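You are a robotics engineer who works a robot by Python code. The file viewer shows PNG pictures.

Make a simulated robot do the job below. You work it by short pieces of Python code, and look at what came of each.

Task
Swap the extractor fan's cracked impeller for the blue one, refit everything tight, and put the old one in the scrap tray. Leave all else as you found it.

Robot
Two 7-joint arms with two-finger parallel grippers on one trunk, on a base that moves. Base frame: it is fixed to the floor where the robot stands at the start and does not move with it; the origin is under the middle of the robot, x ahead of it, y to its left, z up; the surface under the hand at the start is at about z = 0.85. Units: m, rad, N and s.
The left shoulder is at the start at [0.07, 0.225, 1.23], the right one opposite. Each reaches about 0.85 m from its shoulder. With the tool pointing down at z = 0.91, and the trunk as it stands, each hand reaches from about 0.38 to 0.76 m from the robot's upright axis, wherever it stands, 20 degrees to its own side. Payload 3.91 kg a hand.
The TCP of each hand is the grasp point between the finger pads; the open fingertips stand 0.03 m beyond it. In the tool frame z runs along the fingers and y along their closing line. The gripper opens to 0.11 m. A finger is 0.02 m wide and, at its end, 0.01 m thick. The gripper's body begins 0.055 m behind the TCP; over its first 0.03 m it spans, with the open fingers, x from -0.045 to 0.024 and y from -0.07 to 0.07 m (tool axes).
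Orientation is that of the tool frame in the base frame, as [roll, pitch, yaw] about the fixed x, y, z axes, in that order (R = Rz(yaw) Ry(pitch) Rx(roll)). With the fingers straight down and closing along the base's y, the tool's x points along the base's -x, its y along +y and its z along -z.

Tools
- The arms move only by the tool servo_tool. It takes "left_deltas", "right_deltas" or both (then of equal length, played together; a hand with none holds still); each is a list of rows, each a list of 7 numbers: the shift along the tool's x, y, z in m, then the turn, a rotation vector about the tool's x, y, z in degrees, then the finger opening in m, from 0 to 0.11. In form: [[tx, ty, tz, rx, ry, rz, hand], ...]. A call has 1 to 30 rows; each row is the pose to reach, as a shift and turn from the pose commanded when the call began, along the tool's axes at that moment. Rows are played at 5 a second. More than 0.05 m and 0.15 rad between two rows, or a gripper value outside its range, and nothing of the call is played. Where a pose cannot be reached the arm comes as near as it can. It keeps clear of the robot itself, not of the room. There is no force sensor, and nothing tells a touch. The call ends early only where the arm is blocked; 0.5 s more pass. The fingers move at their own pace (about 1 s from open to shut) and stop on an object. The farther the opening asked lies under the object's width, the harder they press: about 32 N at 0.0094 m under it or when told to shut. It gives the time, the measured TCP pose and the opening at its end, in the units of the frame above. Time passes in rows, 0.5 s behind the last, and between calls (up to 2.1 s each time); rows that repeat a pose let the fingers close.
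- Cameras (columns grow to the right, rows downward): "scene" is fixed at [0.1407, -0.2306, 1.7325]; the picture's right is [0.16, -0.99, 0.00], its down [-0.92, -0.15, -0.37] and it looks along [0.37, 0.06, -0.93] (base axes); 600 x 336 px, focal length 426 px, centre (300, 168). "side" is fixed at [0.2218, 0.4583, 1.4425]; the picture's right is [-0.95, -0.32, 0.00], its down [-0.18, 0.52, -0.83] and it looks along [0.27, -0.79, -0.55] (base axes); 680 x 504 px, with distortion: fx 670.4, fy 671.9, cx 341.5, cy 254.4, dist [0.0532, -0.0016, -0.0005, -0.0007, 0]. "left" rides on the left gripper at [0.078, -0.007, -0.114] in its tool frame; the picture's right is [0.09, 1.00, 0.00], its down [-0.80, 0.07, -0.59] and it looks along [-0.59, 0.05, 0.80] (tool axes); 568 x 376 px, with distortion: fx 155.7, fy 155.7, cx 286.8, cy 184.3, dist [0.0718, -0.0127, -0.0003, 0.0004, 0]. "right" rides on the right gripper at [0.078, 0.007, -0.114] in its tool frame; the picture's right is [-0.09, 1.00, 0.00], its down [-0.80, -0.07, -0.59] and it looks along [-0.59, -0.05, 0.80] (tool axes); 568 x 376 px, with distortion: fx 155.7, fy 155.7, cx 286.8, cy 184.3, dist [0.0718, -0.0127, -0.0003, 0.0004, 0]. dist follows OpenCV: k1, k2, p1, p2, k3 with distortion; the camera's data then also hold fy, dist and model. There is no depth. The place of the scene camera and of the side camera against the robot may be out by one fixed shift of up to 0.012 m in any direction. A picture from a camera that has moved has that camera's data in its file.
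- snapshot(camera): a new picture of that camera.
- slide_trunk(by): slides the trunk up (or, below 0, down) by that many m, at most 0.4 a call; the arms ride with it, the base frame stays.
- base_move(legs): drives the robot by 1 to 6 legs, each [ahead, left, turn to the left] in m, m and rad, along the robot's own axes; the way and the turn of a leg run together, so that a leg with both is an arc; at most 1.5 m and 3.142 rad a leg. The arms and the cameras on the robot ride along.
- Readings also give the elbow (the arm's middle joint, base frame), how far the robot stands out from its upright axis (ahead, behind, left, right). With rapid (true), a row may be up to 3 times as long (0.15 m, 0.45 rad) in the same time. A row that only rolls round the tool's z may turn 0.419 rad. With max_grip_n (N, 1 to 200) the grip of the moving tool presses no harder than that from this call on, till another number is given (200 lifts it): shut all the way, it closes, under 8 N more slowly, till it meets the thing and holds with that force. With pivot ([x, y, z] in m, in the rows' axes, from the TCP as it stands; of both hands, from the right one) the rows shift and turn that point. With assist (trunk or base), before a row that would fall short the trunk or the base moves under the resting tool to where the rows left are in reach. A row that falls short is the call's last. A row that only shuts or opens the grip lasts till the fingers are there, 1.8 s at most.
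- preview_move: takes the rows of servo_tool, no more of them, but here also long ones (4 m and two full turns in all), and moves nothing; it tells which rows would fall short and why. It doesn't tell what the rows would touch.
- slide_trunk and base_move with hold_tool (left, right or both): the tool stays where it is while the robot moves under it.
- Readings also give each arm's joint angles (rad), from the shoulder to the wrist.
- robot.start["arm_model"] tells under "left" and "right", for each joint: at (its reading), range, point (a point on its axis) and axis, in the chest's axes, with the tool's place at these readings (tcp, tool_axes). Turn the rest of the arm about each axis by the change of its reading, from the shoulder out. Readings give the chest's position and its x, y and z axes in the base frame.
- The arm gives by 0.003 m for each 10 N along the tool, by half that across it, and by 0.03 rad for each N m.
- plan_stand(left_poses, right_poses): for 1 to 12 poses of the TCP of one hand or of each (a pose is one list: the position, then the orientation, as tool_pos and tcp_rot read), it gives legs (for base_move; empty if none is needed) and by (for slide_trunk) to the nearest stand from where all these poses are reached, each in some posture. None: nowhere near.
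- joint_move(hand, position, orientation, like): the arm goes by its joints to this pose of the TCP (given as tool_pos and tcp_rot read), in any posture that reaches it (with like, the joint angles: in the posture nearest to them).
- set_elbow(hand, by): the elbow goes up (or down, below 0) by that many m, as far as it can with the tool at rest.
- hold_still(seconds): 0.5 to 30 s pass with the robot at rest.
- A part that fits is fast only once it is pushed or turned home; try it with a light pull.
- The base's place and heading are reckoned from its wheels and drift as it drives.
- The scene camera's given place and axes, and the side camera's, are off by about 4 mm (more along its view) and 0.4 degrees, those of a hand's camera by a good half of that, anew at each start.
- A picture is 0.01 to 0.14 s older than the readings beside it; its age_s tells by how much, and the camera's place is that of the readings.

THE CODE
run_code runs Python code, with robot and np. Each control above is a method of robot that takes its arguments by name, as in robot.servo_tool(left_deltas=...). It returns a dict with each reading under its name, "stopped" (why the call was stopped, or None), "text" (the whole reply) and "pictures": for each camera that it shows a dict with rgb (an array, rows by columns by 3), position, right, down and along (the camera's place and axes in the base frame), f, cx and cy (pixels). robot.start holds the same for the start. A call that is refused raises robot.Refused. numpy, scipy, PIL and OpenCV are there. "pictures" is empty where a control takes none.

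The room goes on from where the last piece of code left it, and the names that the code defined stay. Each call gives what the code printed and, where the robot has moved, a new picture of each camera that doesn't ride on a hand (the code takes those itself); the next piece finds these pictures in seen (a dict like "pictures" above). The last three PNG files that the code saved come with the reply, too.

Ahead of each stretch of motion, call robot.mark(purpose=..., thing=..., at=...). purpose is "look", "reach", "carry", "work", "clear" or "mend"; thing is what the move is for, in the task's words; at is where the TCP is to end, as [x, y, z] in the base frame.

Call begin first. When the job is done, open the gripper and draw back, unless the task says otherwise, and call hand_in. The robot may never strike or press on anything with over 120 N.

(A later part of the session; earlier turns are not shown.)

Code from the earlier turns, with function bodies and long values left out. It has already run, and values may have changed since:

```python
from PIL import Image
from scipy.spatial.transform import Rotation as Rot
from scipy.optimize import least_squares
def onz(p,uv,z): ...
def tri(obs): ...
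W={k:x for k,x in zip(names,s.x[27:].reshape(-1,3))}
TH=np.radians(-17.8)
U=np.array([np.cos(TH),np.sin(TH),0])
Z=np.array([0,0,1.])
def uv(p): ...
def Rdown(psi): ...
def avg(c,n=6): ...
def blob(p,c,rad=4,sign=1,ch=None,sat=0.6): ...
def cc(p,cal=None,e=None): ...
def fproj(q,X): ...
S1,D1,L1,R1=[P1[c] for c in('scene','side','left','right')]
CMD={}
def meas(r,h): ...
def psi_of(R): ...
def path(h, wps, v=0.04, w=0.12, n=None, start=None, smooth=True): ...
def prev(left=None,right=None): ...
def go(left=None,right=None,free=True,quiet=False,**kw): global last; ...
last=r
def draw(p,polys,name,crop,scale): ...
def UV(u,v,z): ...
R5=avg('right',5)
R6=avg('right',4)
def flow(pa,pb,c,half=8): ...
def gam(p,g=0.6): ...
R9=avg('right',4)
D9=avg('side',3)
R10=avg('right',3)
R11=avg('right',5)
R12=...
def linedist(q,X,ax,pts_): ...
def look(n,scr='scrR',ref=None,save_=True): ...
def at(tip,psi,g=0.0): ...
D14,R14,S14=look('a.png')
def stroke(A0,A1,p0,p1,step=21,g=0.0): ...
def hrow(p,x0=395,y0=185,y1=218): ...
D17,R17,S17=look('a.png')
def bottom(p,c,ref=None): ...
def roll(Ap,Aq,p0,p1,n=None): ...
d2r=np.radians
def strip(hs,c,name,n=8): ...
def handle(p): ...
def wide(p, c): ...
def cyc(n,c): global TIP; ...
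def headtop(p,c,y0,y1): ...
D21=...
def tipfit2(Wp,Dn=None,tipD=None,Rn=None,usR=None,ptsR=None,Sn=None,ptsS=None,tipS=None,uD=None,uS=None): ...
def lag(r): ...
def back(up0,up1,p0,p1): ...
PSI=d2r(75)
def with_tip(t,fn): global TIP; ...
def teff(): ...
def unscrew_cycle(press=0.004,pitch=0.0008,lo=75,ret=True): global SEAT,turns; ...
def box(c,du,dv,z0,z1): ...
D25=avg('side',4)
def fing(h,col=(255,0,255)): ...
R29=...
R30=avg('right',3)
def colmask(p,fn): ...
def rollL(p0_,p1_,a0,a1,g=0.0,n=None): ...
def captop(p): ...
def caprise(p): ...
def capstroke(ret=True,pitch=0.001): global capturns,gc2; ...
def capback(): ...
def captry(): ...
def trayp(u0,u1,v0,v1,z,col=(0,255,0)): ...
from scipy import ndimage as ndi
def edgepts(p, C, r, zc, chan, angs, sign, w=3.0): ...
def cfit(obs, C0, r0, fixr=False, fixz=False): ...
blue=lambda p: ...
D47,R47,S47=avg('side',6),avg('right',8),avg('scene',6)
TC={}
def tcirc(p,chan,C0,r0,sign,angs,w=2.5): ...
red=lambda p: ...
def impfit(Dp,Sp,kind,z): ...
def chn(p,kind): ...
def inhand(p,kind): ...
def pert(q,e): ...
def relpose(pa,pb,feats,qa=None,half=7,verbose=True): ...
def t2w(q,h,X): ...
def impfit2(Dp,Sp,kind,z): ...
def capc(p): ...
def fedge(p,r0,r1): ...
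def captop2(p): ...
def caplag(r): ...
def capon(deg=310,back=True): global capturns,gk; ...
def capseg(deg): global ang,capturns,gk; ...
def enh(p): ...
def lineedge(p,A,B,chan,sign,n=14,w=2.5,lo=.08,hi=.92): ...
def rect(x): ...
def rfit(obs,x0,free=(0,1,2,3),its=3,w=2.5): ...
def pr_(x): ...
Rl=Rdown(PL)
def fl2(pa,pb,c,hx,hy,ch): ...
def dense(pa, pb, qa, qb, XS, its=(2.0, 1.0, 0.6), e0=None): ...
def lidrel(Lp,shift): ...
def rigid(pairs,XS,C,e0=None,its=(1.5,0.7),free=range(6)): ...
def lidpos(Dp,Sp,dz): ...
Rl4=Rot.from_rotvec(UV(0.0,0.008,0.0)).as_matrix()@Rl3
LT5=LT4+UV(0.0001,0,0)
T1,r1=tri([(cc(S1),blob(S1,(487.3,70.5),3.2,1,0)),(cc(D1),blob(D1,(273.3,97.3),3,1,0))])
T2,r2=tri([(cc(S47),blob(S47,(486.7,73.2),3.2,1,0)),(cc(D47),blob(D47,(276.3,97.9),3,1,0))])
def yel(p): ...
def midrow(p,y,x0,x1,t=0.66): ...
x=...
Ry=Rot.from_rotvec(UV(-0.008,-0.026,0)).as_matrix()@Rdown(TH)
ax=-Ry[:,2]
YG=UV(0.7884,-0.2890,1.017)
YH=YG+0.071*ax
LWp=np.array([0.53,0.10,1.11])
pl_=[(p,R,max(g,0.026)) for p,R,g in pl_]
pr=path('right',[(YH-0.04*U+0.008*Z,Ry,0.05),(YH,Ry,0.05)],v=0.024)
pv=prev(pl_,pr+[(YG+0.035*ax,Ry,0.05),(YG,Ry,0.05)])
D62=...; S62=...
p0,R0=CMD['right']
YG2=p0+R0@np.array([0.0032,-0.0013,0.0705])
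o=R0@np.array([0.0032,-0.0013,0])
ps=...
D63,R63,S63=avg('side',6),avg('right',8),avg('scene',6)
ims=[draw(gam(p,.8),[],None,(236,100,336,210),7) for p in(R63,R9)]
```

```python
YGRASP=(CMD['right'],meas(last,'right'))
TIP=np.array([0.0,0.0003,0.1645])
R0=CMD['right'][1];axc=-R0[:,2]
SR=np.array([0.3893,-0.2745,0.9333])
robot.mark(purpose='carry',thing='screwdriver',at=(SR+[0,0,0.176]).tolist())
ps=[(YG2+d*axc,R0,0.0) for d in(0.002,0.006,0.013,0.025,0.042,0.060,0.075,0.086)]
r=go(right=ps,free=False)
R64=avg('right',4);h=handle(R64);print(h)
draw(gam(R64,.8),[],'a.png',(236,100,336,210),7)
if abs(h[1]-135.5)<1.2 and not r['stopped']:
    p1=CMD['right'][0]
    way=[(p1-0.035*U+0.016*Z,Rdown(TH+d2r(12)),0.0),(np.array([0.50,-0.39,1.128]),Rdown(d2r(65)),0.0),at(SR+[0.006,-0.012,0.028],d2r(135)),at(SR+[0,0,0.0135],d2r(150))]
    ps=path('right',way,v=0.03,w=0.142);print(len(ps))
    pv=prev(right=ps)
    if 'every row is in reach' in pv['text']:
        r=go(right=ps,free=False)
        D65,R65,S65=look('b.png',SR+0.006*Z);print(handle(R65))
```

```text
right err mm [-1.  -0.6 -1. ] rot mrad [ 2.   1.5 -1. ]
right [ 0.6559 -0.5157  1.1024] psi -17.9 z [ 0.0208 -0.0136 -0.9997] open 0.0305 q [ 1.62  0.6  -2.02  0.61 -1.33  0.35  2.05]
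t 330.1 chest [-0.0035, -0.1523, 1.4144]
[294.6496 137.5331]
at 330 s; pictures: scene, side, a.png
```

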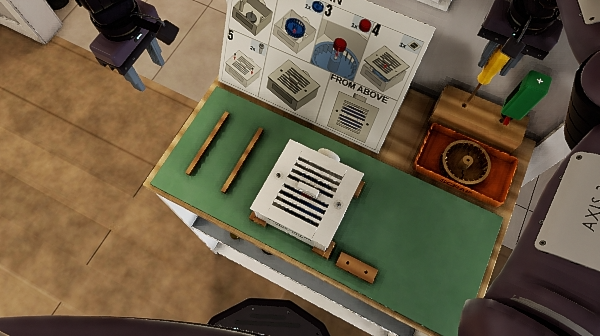

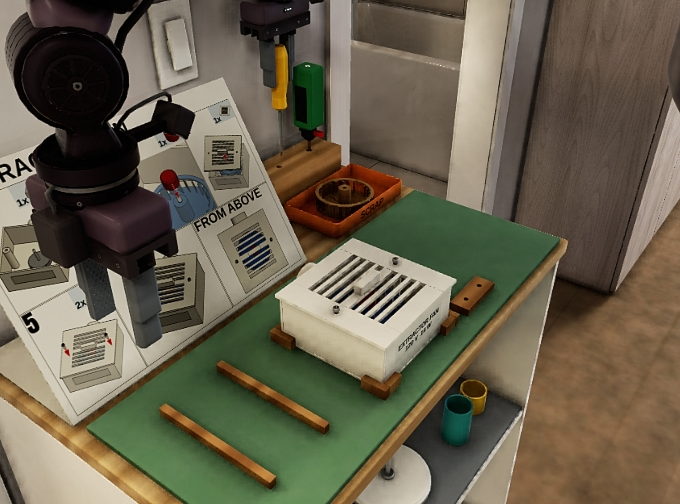

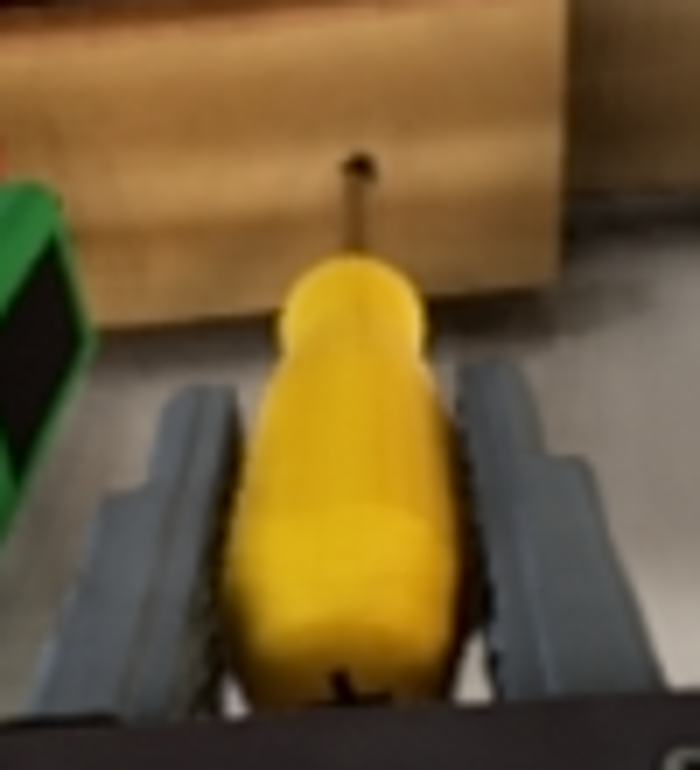

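```python
p1=CMD['right'][0]
way=[(p1-0.035*U+0.016*Z,Rdown(TH+d2r(12)),0.0),(np.array([0.50,-0.39,1.128]),Rdown(d2r(65)),0.0),at(SR+[0.006,-0.012,0.028],d2r(135)),at(SR+[0,0,0.0135],d2r(150))]
ps=path('right',way,v=0.03,w=0.142);print(len(ps))
pv=prev(right=ps)
if 'every row is in reach' in pv['text']:
    r=go(right=ps,free=False)
    D65,R65,S65=look('b.png',SR+0.006*Z);print(handle(R65))
```

```text
23
every row is in reach
right err mm [-0.4 -0.2  0.4] rot mrad [-0.1  7.  -0.4]
right [ 0.389  -0.2744  1.1117] psi 150.0 z [-0.007  -0.0001 -1.    ] open 0.0305 q [ 1.92  0.75 -2.12  2.15 -1.18  0.06  0.4 ]
t 335.8 chest [-0.0059, -0.151, 1.4138]
side crop0 [381 240] scale 16.0
right crop0 [276 112] scale 24.0
scene crop0 [329 194] scale 24.0
[286.3704 136.8939]
at 336 s; pictures: scene, side, b.png
```

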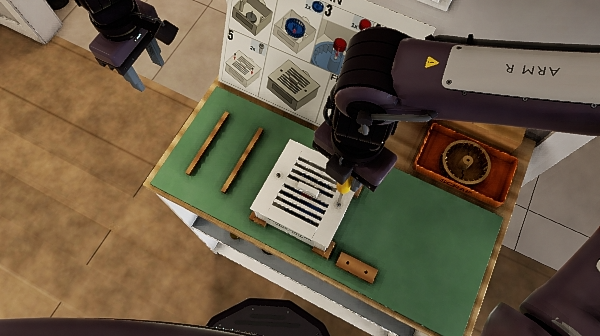

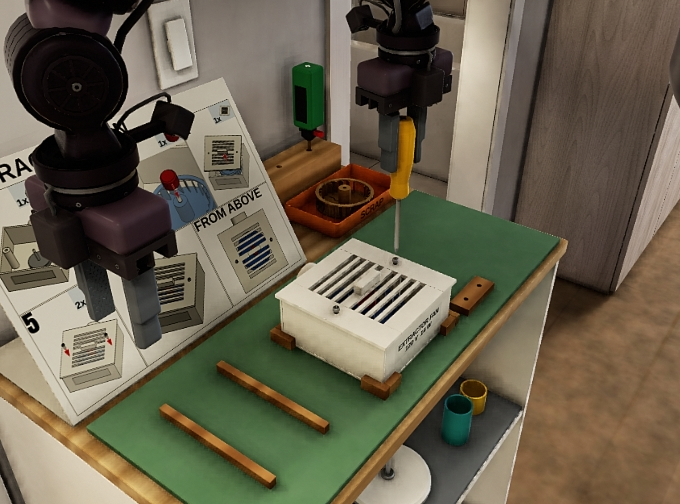

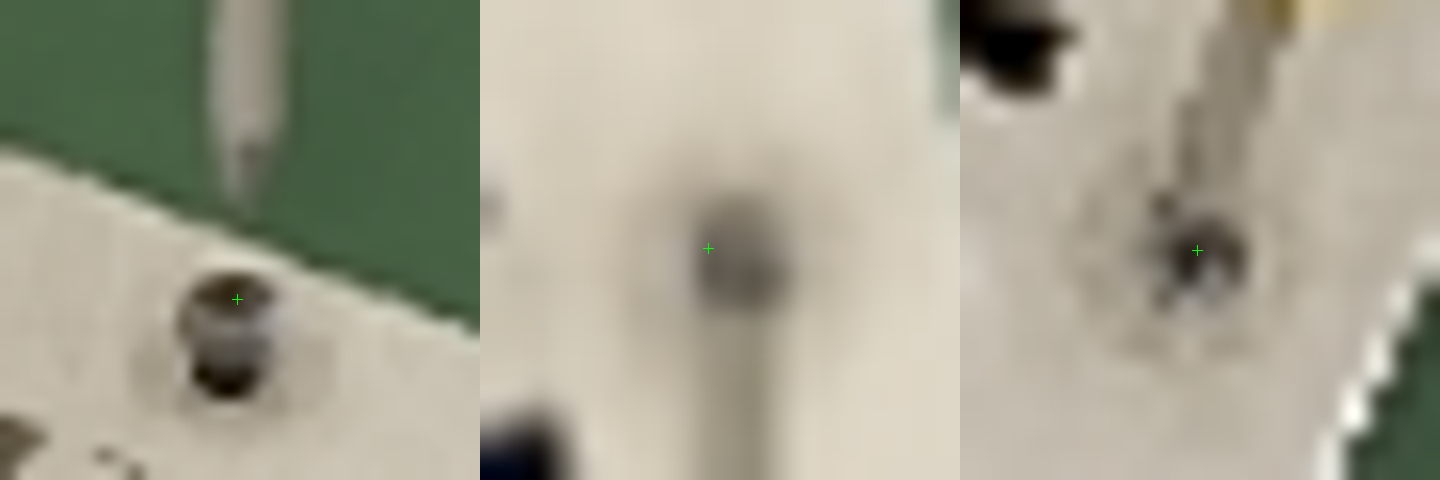

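```python
def heads(Dp,Sp):
    o={}
    for k,cd,cs in(('R',(395.4,260.5),(338.8,205)),('L',(336.3,309.7),(278.5,175.5))):
        o[k]=(blob(Dp,cd,5.5,1),blob(Sp,cs,3.2,1))
    return o
h62=heads(D62,S62);h1=heads(D1,S1);print(h62,h1)
HD={}
for k in 'RL':
    X,res=tri([(cc(D62),h62[k][0]),(cc(S62),h62[k][1])]);X1,res1=tri([(cc(D1),h1[k][0]),(cc(S1),h1[k][1])]);print(k,X,res,X1,res1);HD[k]=X
Image.fromarray(np.hstack([draw(gam(p,.8),[([HD[k]],(0,255,0))],None,(c_[0]-8,c_[1]-8,c_[0]+8,c_[1]+8),24) for p,k,c_ in((D62,'R',(395,260)),(S62,'R',(339,205)),(D62,'L',(336,310)),(S62,'L',(278,175)))])).save('a.png')
def shaftline(Dp,Sp,Wp,zr=(0.014,0.045)):
    # xy of the (upright) shaft near the tip, from side and scene pictures; background from D62/S62
    out=[];obs=[]
    for p,bg in((Dp,D62),(Sp,S62)):
        q=cc(p);u0=fproj(q,Wp+zr[0]*Z);u1=fproj(q,Wp+zr[1]*Z);pts=[]
        for y in range(int(u1[1])+1,int(u0[1])+1):
            xc=int(u0[0]+(u1[0]-u0[0])*(y+.5-u0[1])/(u1[1]-u0[1]));hw=6 if p is Dp else 4
            a=p['f32'][y,xc-hw:xc+hw+1];b=bg['f32'][y,xc-hw:xc+hw+1];g=(a[[0,-1]].sum()/b[[0,-1]].sum());d=np.linalg.norm(a-b*g,axis=1);d=np.clip((d/np.sort(d)[-2]-0.2)/0.55,0,1)
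            pts.append(((d@(np.arange(xc-hw,xc+hw+1)+.5))/d.sum(),y+.5))
        obs.append((q,np.array(pts)))
    s=least_squares(lambda x:np.concatenate([linedist(q,np.r_[x,Wp[2]],Z,pts) for q,pts in obs]),Wp[:2],loss='soft_l1',f_scale=.2,x_scale=1e-3)
    return s.x,np.round(s.fun,1)
x150=shaftline(D65,S65,HD['R'],(0.016,0.036));print(x150,(x150[0]-HD['R'][:2])*1000)
```

```text
{'R': (array([395.1834, 261.228 ]), array([338.8066, 204.2932])), 'L': (array([336.2048, 309.7525]), array([278.6064, 175.2816]))} {'R': (array([395.6698, 262.0848]), array([338.8276, 205.3127])), 'L': (array([336.9436, 310.9907]), array([278.9506, 178.7354]))}
R [ 0.3903 -0.2745  0.935 ] [-0.2 -0.1 -0.   0.3] [ 0.3893 -0.2749  0.9334] [-0. -0. -0.  0.]
L [ 0.4305 -0.1479  0.9362] [-0.1 -0.  -0.   0.1] [ 0.4287 -0.1493  0.9329] [ 1.   0.5  0.2 -1.8]
(array([ 0.3897, -0.2737]), array([-0.1, -0. , -0.1, -0.1, -0.1, -0. ,  0.1,  0.2,  0.3,  0.1,  0.1, -0. , -0.1,  0.1, -0.1, -0. ])) [-0.6077  0.7974]
at 336 s; pictures: a.png
```

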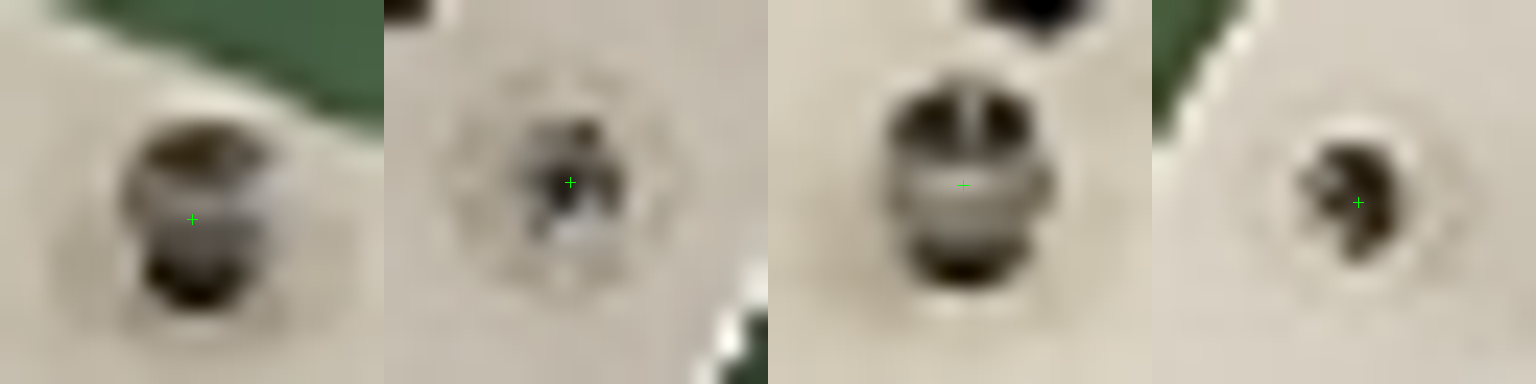

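```python
HV=SR+[0,0,0.0135]
robot.mark(purpose='reach',thing='right grille screw',at=at(SR+[0,0,0.003],d2r(330))[0].tolist())
r=go(right=back(HV,HV-0.002*Z,d2r(150),d2r(330)),free=False);HV=HV-0.002*Z
D66,R66,S66=look('b.png',HD['R']+0.004*Z);print(handle(R66))
x330=shaftline(D66,S66,HD['R'],(0.015,0.036));print(x330)
e150=x150[0]-SR[:2];e330=x330[0]-SR[:2];print('common',(e150+e330)/2*1000,'tool',(Rdown(d2r(330)).T@np.r_[(e330-e150)/2,0])*1000)
```

```text
right err mm [-1.4  0.6 -0.4] rot mrad [-1.7  2.2  3. ]
right [ 0.3878 -0.2742  1.1089] psi -29.8 z [-0.0022 -0.0018 -1.    ] open 0.0305 q [ 2.05  0.69 -2.26  2.17 -1.06  0.1  -2.7 ]
t 337.9 chest [-0.0034, -0.1503, 1.4106]
side crop0 [380 240] scale 16.0
right crop0 [278 115] scale 24.0
scene crop0 [329 194] scale 24.0
[285.5906 136.9371]
(array([ 0.3882, -0.2736]), array([-0.1, -0.1, -0.1, -0.1, -0. ,  0. ,  0. , -0. ,  0. ,  0.1,  0.2,  0.4, -0.1,  0. , -0.9,  0.5]))
common [-0.3612  0.826 ] tool [ 0.6562 -0.2991 -0.    ]
at 338 s; pictures: scene, side, b.png
```

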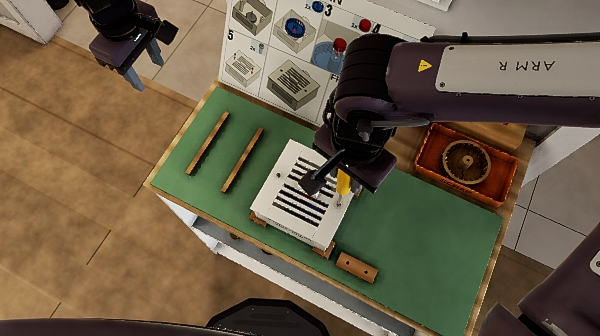

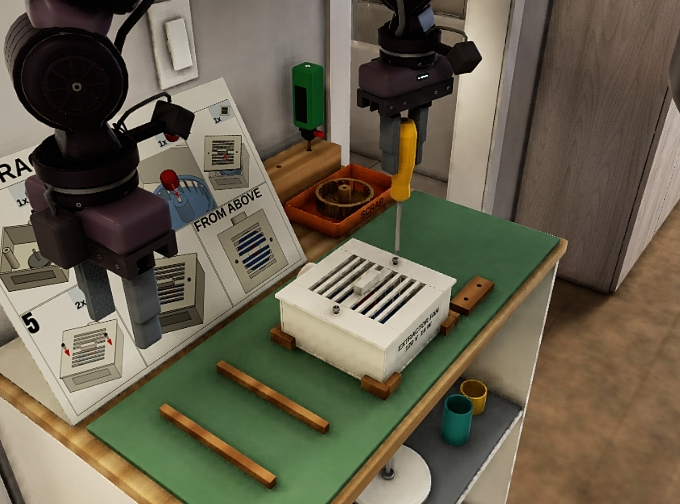

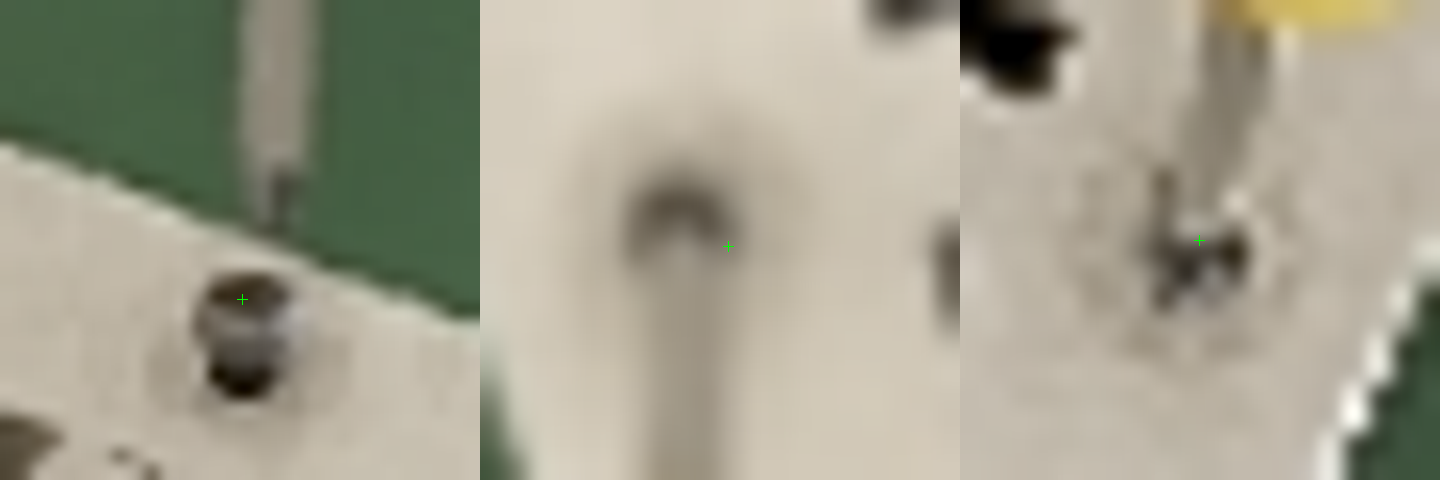

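```python
TIP=np.array([0.0007,0.0,0.1645])
SEAT=np.array([0.3904,-0.2751,0.9363]);turns=0;HI=330
def screw_in(press=0.004,pitch=0.0008,deg=270,ret=False,hi=None):
    global SEAT,turns
    hi=hi or HI;ps=[]
    if ret:
        lo=(psi_of(CMD['right'][1])-5)%360+5;up=SEAT+0.0075*Z
        ps+=[at(up-0.0035*Z,d2r(lo)),at(up,d2r(lo))]+back(up,up,d2r(lo),d2r(hi))
    a=SEAT-press*Z;SEAT=SEAT-deg/360*pitch*Z;b=SEAT-press*Z
    ps+=[at(a+(press+0.003)*Z,d2r(hi)),at(a+0.003*Z,d2r(hi)),at(a+0.0005*Z,d2r(hi)),at(a,d2r(hi-6))]+roll(a,b,d2r(hi-6),d2r(hi-deg),n=int(np.ceil((deg-6)/23.2)))
    if not ret: pass
    if len(ps)>30: ps=ps[:len(ps)-len(ps)+0]+[] if False else ps
    r=go(right=ps,free=False,quiet=True);turns+=deg/360;return r
robot.mark(purpose='work',thing='right grille screw',at=at(SEAT,d2r(60))[0].tolist())
r=screw_in();print(lag(r),r['right_opening'],r['time_s'])
D67,R67,S67=look('b.png',HD['R']+0.002*Z);print(handle(R67),hrow(D67,396))
hist=[D62,D67];HR=[R67]
print([p['f32'][252:270,394:397].mean((1,2)).round(0) for p in(D21,D62,D67,D1)])
```

```text
(array([-0.8, -0. ,  3.6]), array([-1.7, -0.9,  2.4])) 0.0305 341.4
side crop0 [380 241] scale 16.0
right crop0 [276 115] scale 24.0
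scene crop0 [329 194] scale 24.0
[285.6968 136.4993] 206.67229501903057
[array([ 53.,  38., 126., 206., 221.,  56.,  34.,  82., 130.,  81.,  62.,  17., 106., 161., 167., 179., 189., 191.], dtype=float32), array([ 56.,  54.,  87., 173., 203.,  65.,  36.,  60., 102.,  64.,  53.,  22.,  25., 137., 145., 160., 175., 176.], dtype=float32), array([131., 120., 117.,  94.,  66.,  66.,  47.,  36., 102.,  85.,  72.,  36.,  32., 139., 145., 154., 159., 161.], dtype=float32), array([ 63.,  47., 157., 215., 204., 203., 209.,  76.,  43.,  56., 132.,  72.,  57., 206., 198., 197., 200., 205.], dtype=float32)]
at 341 s; pictures: scene, side, b.png
```

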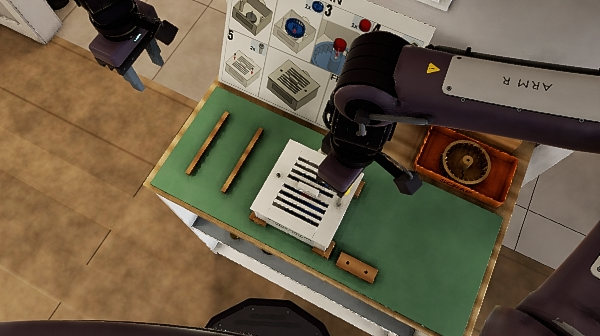

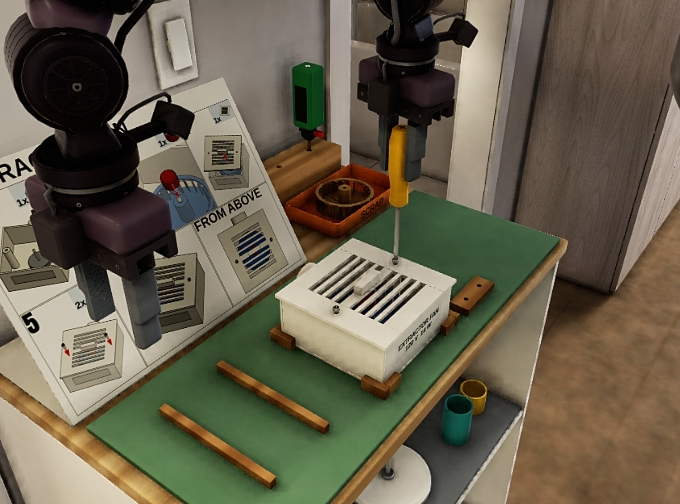

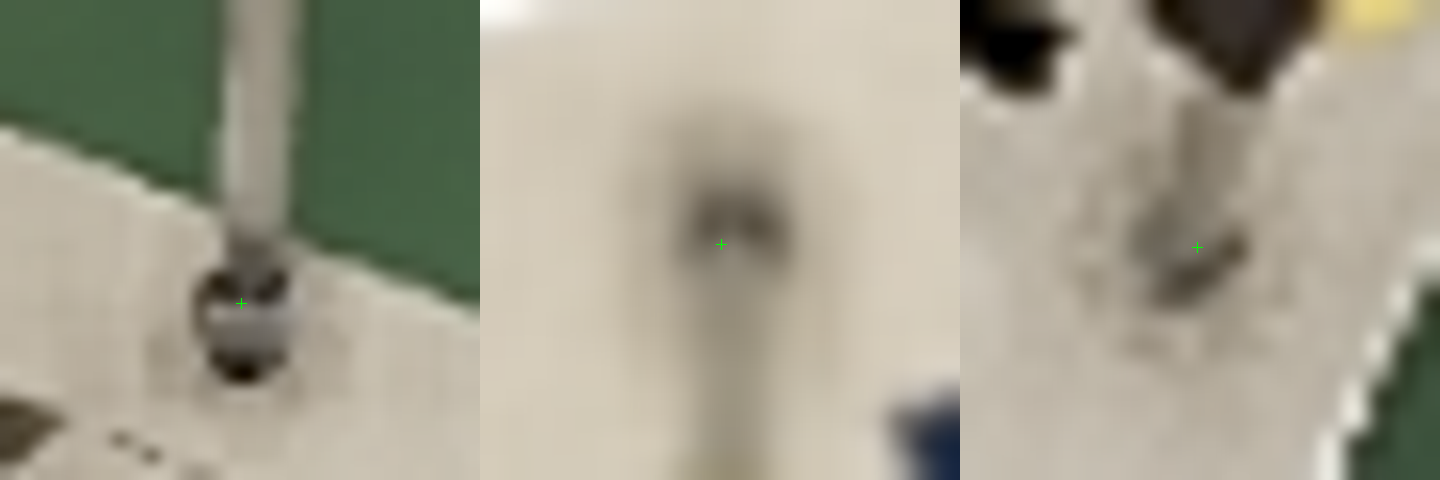

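```python
def cyc_in(n,c,hx,y0=185,y1=218,**kw):
    for k in range(n):
        r=screw_in(ret=True,**kw);hist.append(avg('side',5));HR.append(avg('right',3));h=handle(HR[-1]);l=lag(r)
        print(turns,r['time_s'],r['stopped'],r['right_opening'],'lag',l,'handle',h.round(2),'hrow',round(hrow(hist[-1],hx,y0,y1),2),'q7',round(r['right_joint angles'][6],2))
        if r['stopped'] or abs(h[1]-136.6)>0.8 or l[1][2]>9 or abs(l[0][2]-4)>2.2:break
    strip(hist,c,'a.png')
cyc_in(3,(395,262),396)
```

```text
1.5 347.7 None 0.0305 lag (array([0.2, 0.8, 3.6]), array([-6.4,  9. ,  2.4])) handle [285.99 136.47] hrow 207.1 q7 1.93
2.25 354.2 None 0.0305 lag (array([-0.1,  0.3,  3.7]), array([-2.5,  5.6,  2.4])) handle [285.57 136.5 ] hrow 207.38 q7 1.93
3.0 360.6 None 0.0305 lag (array([-0.8,  0.7,  4.7]), array([-0.1,  1.9,  3.4])) handle [285.52 136.52] hrow 207.59 q7 1.93
at 361 s; pictures: scene, side, a.png
```

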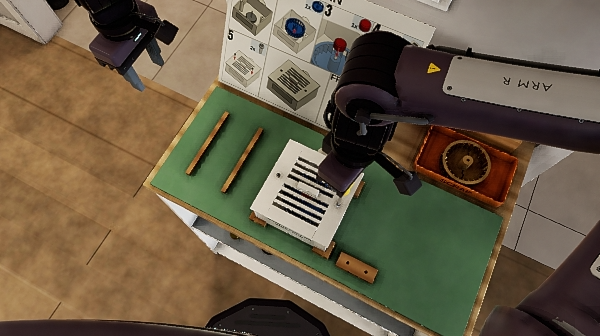

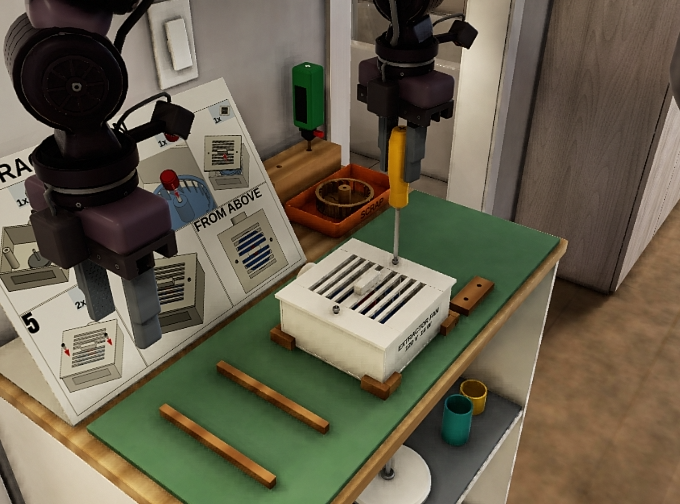

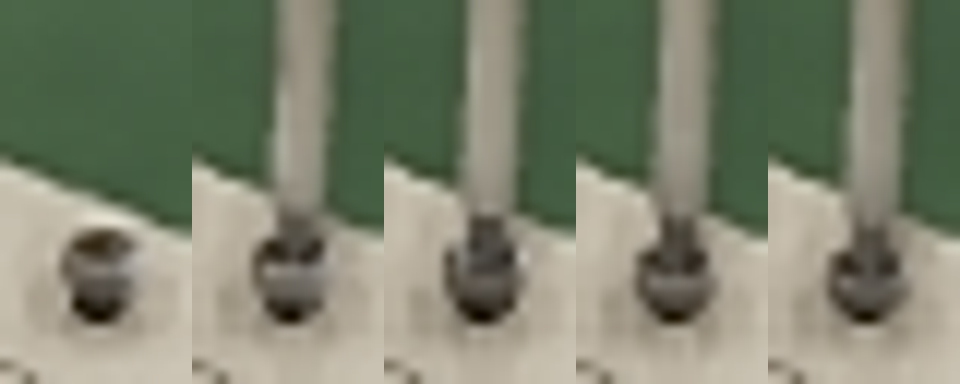

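```python
for n in range(13,25):
    p=globals()['D%d'%n]
    try:print(n,round(hrow(p,396),2),np.round(globals().get('R%d'%n,{'position':[0]})['position'],4))
    except Exception as e:print(n,'-')
cyc_in(1,(395,262),396)
```

```text
13 205.43 [ 0.3146 -0.2885  1.2169]
14 209.03 [ 0.3143 -0.2889  1.2116]
15 209.8 [ 0.4022 -0.3489  1.2111]
16 208.36 [ 0.3261 -0.2314  1.2125]
17 209.07 [ 0.3145 -0.2882  1.2115]
18 209.91 [ 0.4516 -0.3156  1.2115]
19 208.38 [ 0.3282 -0.2289  1.212 ]
20 204.47 [ 0.3455 -0.3377  1.2207]
21 197.9 [ 0.3561 -0.1816  1.2271]
22 197.98 [ 0.3554 -0.1838  1.2111]
23 198.01 [ 0.403  -0.2263  1.2192]
24 197.71 [ 0.4004 -0.2285  1.218 ]
3.75 367.0 None 0.0305 lag (array([-0.6,  1.1,  3.9]), array([-2.5,  5.6,  1.4])) handle [285.53 136.52] hrow 208.1 q7 1.93
at 367 s; pictures: scene, side, a.png
```

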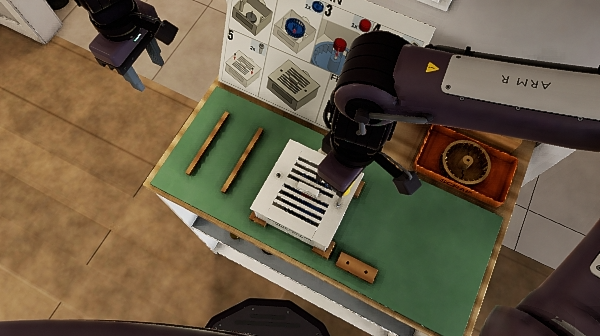

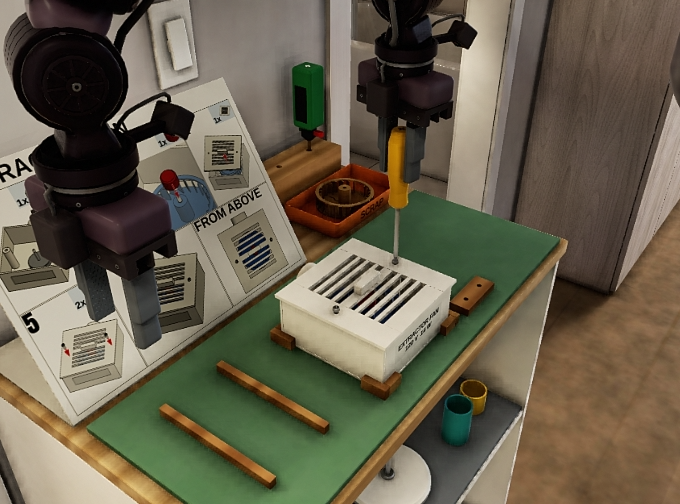

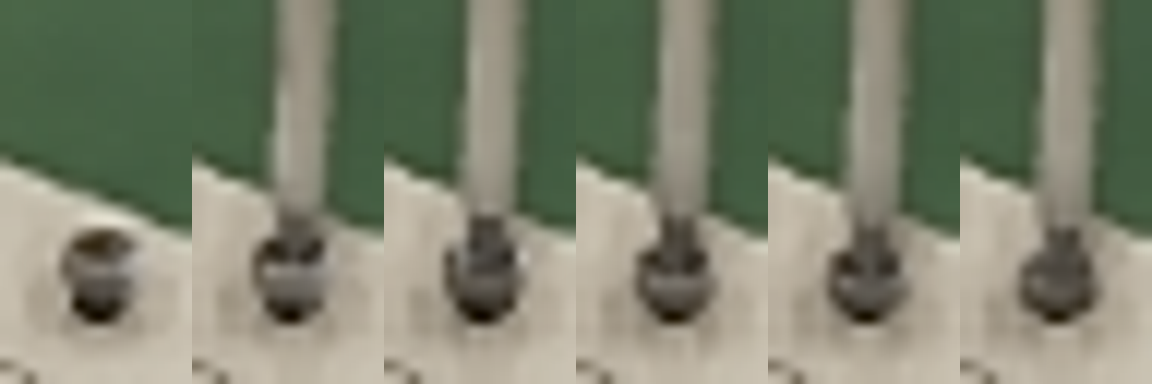

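```python
cyc_in(1,(395,262),396)
Image.fromarray(np.hstack([draw(gam(p,.8),[],None,(386,248,404,270),20) for p in(hist[-2],hist[-1],D14,D17,D1)])).save('b.png')
for p in(hist[-2],hist[-1],D14,D17,D1):print(p['f32'][254:270,394:397].mean((1,2)).round(0))
```

```text
4.5 373.3 None 0.0305 lag (array([-2. , -0.5,  3.4]), array([-2.2,  4.2,  1.4])) handle [285.35 136.57] hrow 208.73 q7 1.93
[111. 103. 101.  57.  58.  58.  50.  59.  64.  41.  37. 147. 148. 154. 157. 161.]
[113. 106.  99.  71.  40.  44.  37.  37.  78.  56.  41. 151. 149. 156. 159. 163.]
[112. 105. 101.  86.  87.  74.  75.  66. 107.  65.  51. 188. 180. 181. 183. 187.]
[102.  96.  92.  83.  70.  66.  62.  66. 102.  62.  38. 190. 182. 183. 184. 188.]
[157. 215. 204. 203. 209.  76.  43.  56. 132.  72.  57. 206. 198. 197. 200. 205.]
at 373 s; pictures: scene, side, a.png, b.png
```

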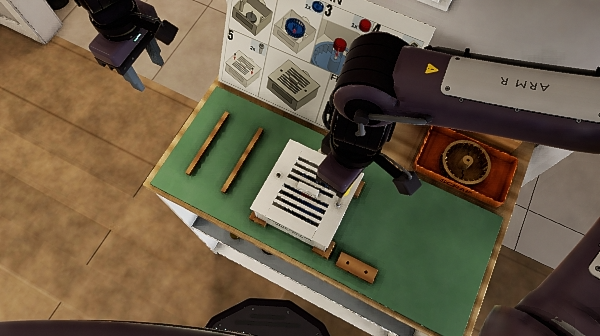

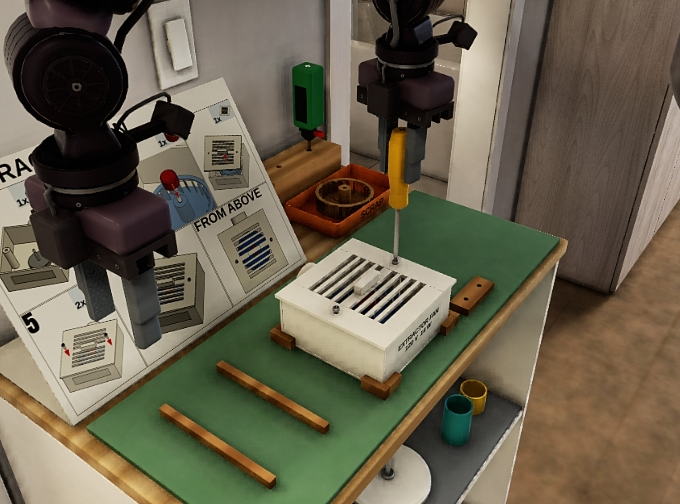

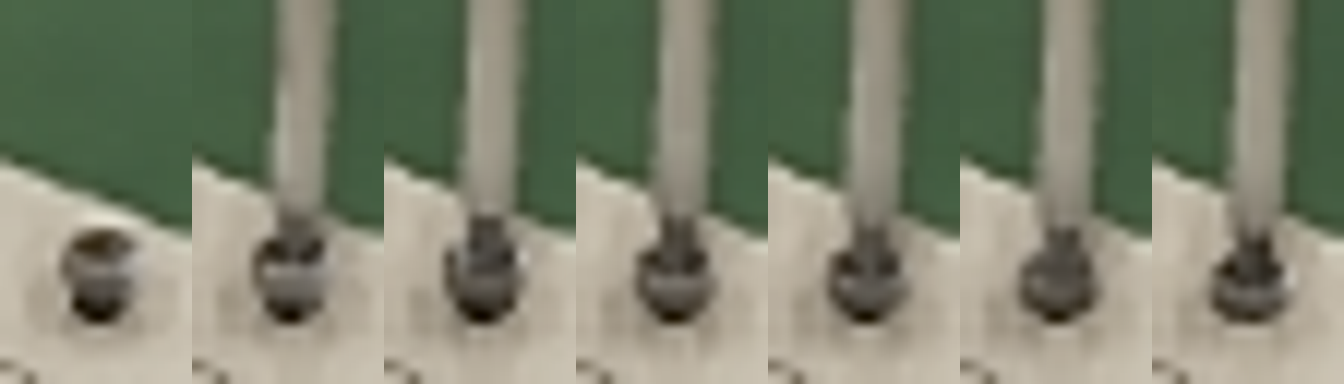

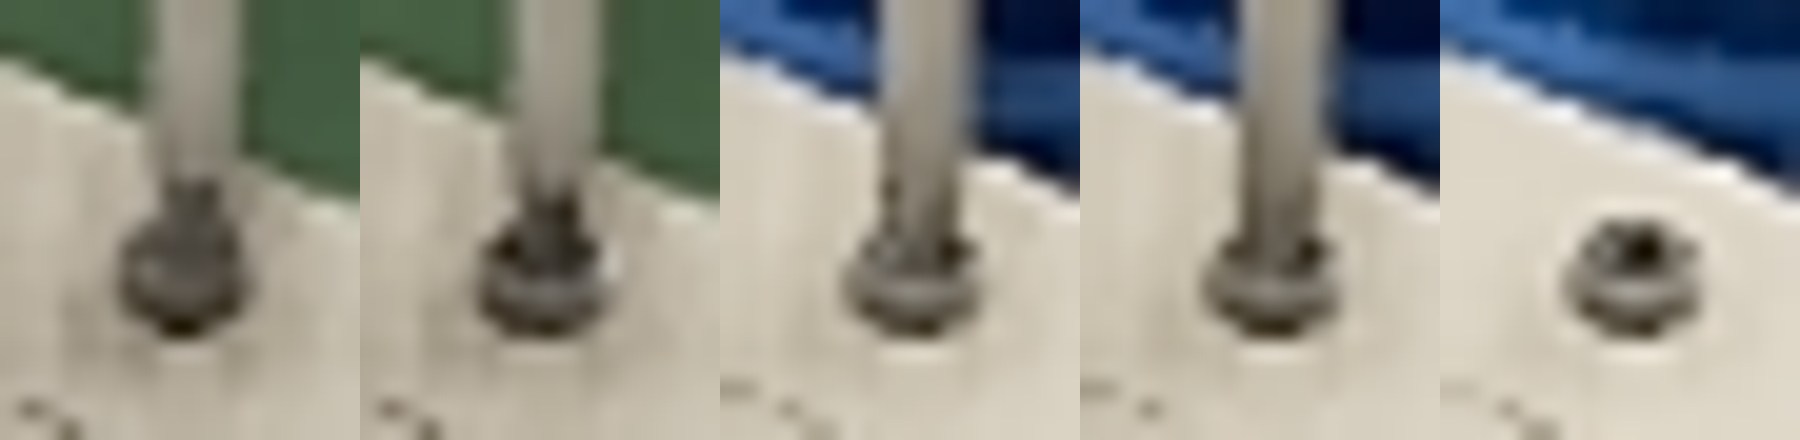

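```python
def firm(press,hi,deg):
    global SEAT,turns,PSI,PRESS
    lo=(psi_of(CMD['right'][1])-5)%360+5;up=SEAT+0.0075*Z
    ps=[at(up-0.0035*Z,d2r(lo)),at(up,d2r(lo))]+back(up,up,d2r(lo),d2r(hi))
    ps+=[at(SEAT+0.003*Z,d2r(hi)),at(SEAT-0.001*Z,d2r(hi)),at(SEAT-0.004*Z,d2r(hi-5)),at(SEAT-0.008*Z,d2r(hi-12)),at(SEAT-press*Z,d2r(hi-19))]
    ps+=stroke(SEAT-press*Z,SEAT-press*Z,d2r(hi-19),d2r(hi-deg),step=16)
    r=go(right=ps,free=False,quiet=True);PSI=hi-deg;PRESS=press;turns+=deg/360;SEAT=SEAT-0.0008*deg/360*Z;return rep(r)
def rep(r):
    hist.append(avg('side',5));HR.append(avg('right',6));l=lag(r)
    print('psi',PSI,'turns',round(turns,2),r['time_s'],r['stopped'],r['right_opening'],'lag',l,'handle',handle(HR[-1]).round(2),'hrow',round(hrow(hist[-1],*HROW),2),'housing',flow(D62,hist[-1],(420,328),6)[0]);return l
def seg(deg,step=14):
    global SEAT,turns,PSI
    e=SEAT-0.0008*deg/360*Z
    r=go(right=stroke(SEAT-PRESS*Z,e-PRESS*Z,d2r(PSI),d2r(PSI-deg),step=step),free=False,quiet=True);SEAT=e;PSI-=deg;turns+=deg/360;return rep(r)
HROW=(396,185,218)
robot.mark(purpose='work',thing='right grille screw',at=at(SEAT,d2r(150))[0].tolist())
l=firm(0.011,330,70)
while l[1][2]<8 and PSI>=100 and not last['stopped'] and abs(l[0][2]-10.5)<2.2:
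    l=seg(40)
strip(hist,(395,262),'a.png')
Image.fromarray(np.hstack([draw(gam(p,.8),[],None,(266,130,306,205),7) for p in HR[-6:]])).save('b.png')
```

```text
psi 260 turns 4.69 378.4 None 0.0305 lag (array([ 0.1,  1.4, 11.3]), array([-5.5,  3.6, -0.3])) handle [285.78 137.13] hrow 208.74 housing [-0.03 -0.06]
psi 220 turns 4.81 379.8 None 0.0305 lag (array([ 0.5,  0.8, 10.9]), array([-3.8,  2. ,  2.9])) handle [286.39 137.44] hrow 208.81 housing [-0.04 -0.06]
psi 180 turns 4.92 381.1 None 0.0305 lag (array([ 0.5,  0. , 10.9]), array([-3.6, -2. , -1. ])) handle [287.21 137.8 ] hrow 208.87 housing [-0.07 -0.04]
psi 140 turns 5.03 382.2 None 0.0305 lag (array([ 0.5, -0.1, 10.9]), array([-7.5, -0.2,  2.1])) handle [286.72 137.53] hrow 208.88 housing [-0.06 -0.05]
psi 100 turns 5.14 383.4 None 0.0305 lag (array([ 0.2, -0.9, 11.5]), array([-9. ,  5.1, -2.8])) handle [287.26 137.12] hrow 208.71 housing [-0.06 -0.05]
psi 60 turns 5.25 384.8 None 0.0305 lag (array([-1.2,  1.9, 10.4]), array([-6.4,  3. ,  2.4])) handle [285.57 136.76] hrow 208.96 housing [-0.08 -0.08]
at 385 s; pictures: scene, side, a.png, b.png
```

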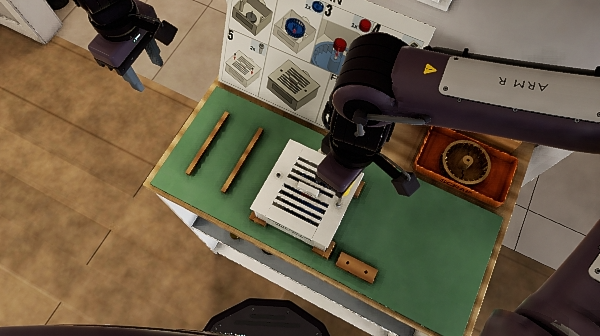

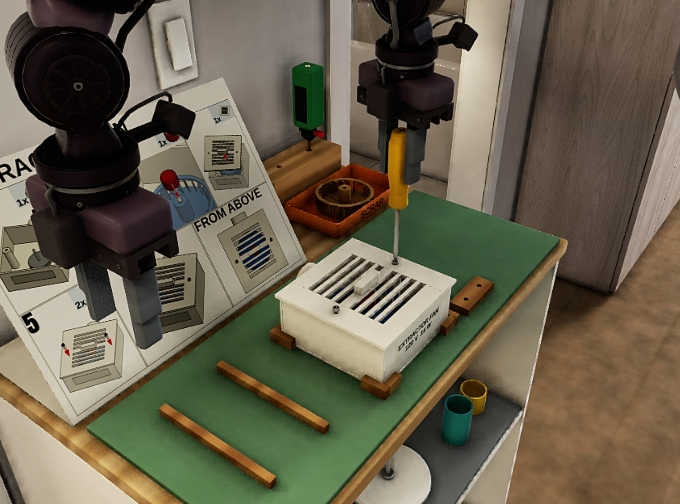

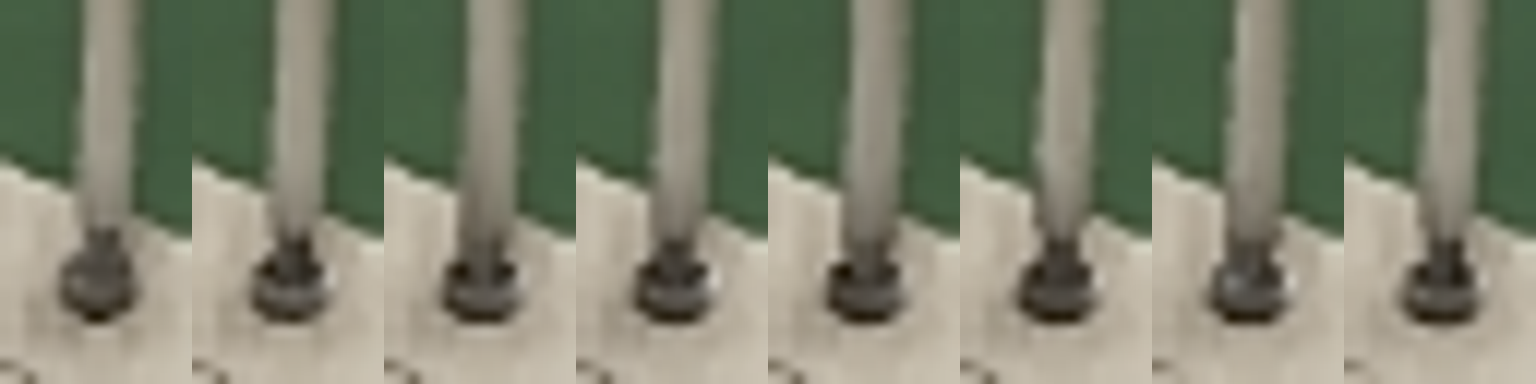

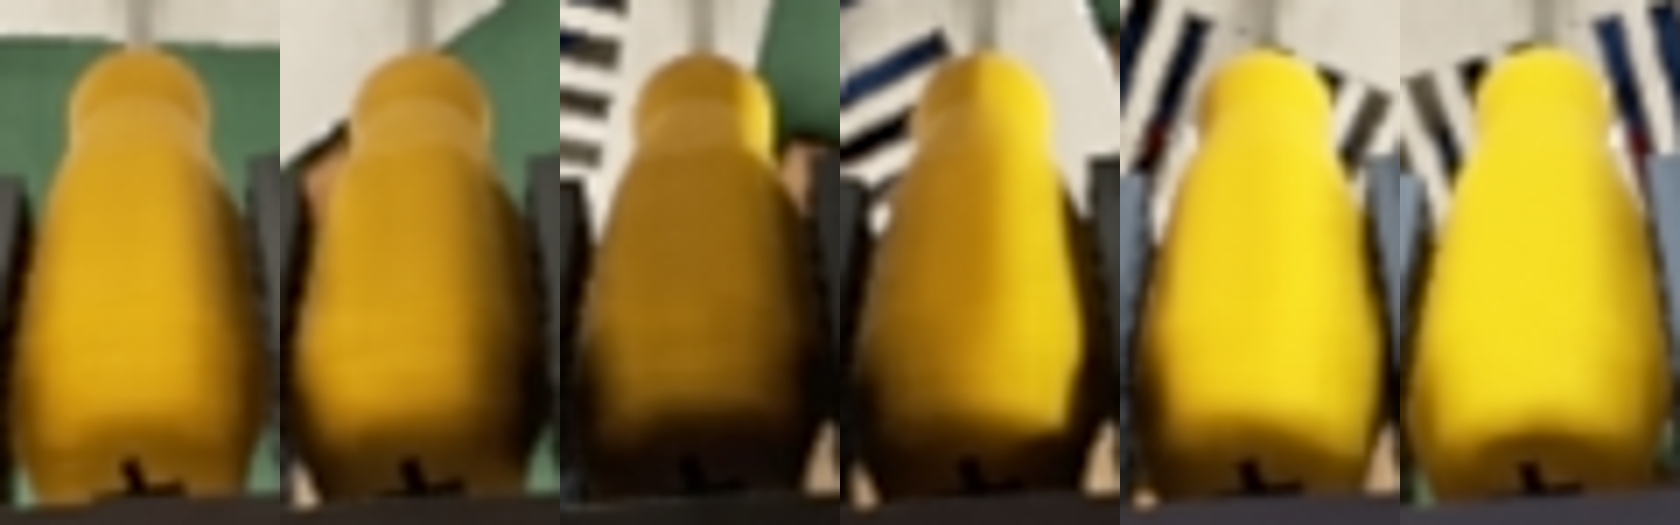

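```python
l=seg(40)
if l[1][2]<8:
    l=firm(0.011,290,45)
    while l[1][2]<8 and PSI>=60 and not last['stopped'] and abs(l[0][2]-10.8)<2.0:
        l=seg(40)
strip(hist,(395,262),'a.png')
Image.fromarray(np.hstack([draw(gam(p,.8),[],None,(266,130,306,205),7) for p in HR[-6:]])).save('b.png')
```

```text
psi 20 turns 5.36 385.9 None 0.0304 lag (array([-0.4,  0.6,  9.8]), array([-8.4,  6.5,  8.6])) handle [285.91 136.49] hrow 208.95 housing [-0.08 -0.08]
at 386 s; pictures: scene, side, a.png, b.png
```

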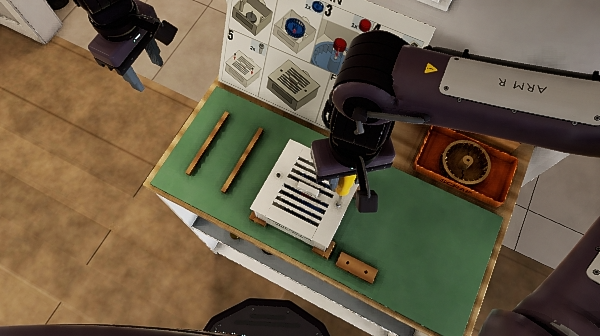

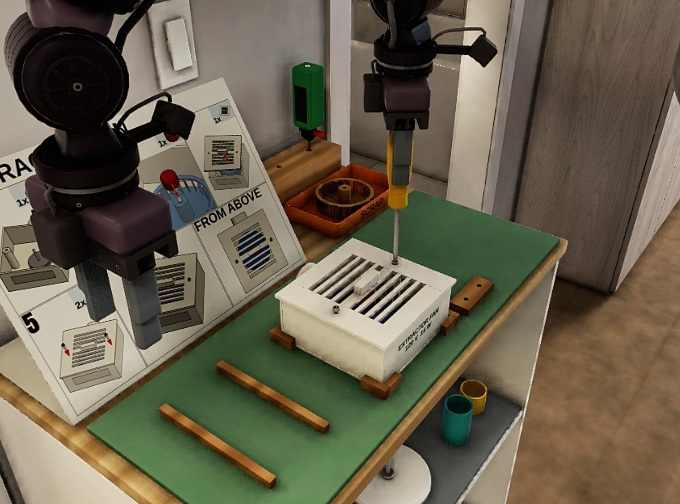

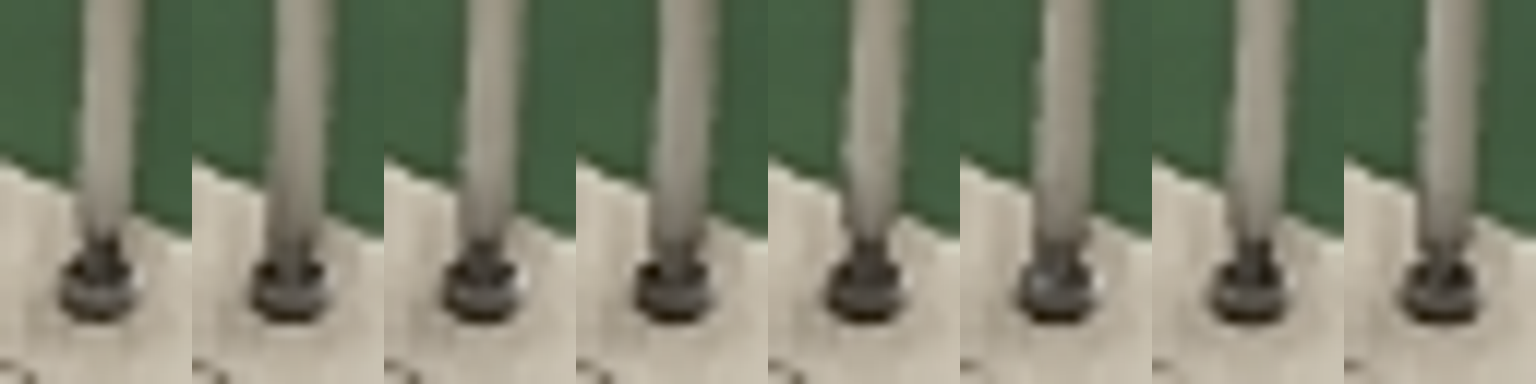

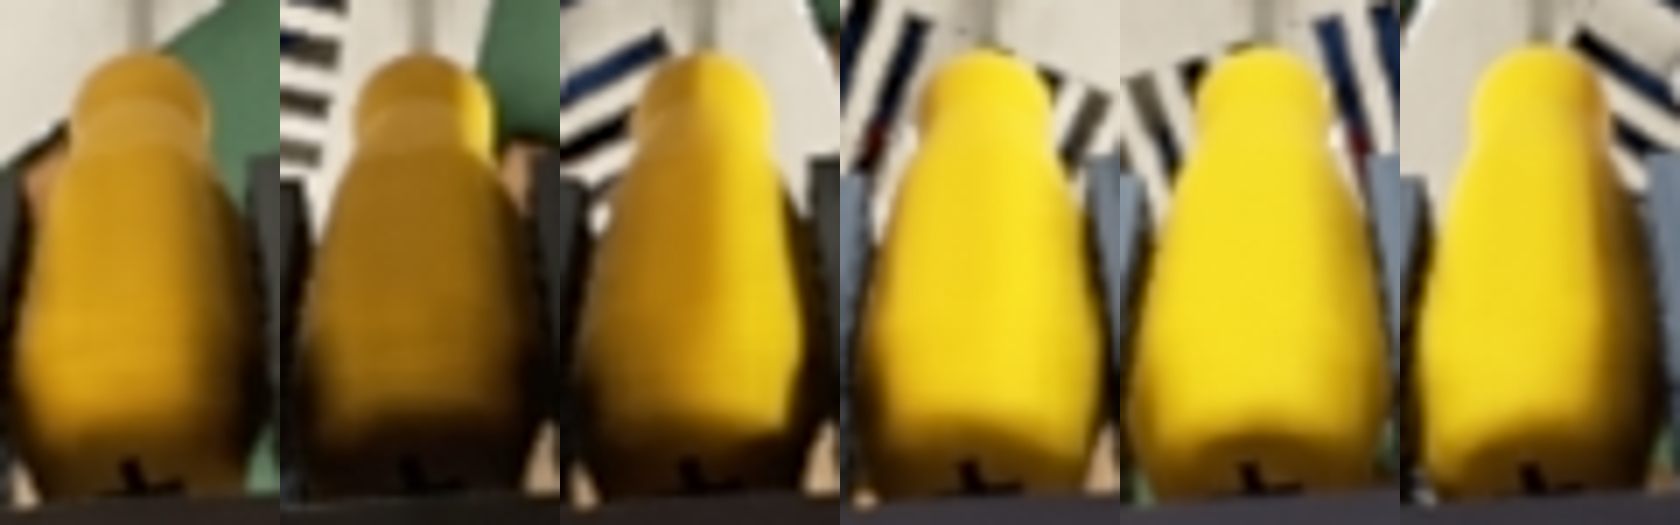

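```python
l=firm(0.0115,200,26)
for k in range(3):
    if l[1][2]>12 or last['stopped'] or abs(l[0][2]-11)>2.0:break
    l=seg(20,step=10)
strip(hist,(395,262),'a.png')
Image.fromarray(np.hstack([draw(gam(p,.8),[],None,(266,130,306,205),7) for p in HR[-6:]])).save('b.png')
```

```text
psi 174 turns 5.43 389.9 None 0.0304 lag (array([1.3, 1.7, 9.9]), array([-4.5,  1.5,  4.7])) handle [287.76 137.68] hrow 208.96 housing [-0.09 -0.09]
psi 154 turns 5.49 390.8 None 0.0304 lag (array([ 1. ,  2. , 11.8]), array([-8.6,  4.2,  0.8])) handle [286.42 137.74] hrow 209.17 housing [-0.06 -0.08]
psi 134 turns 5.54 391.7 None 0.0304 lag (array([-0.9,  1.6, 11.9]), array([-5.4, -3. ,  1.8])) handle [286.86 137.41] hrow 208.95 housing [-0.06 -0.09]
psi 114 turns 5.6 392.6 None 0.0304 lag (array([-1.2,  1. , 11.4]), array([-7.9,  0.4,  0.9])) handle [286.85 137.03] hrow 208.97 housing [-0.06 -0.08]
at 393 s; pictures: scene, side, a.png, b.png
```

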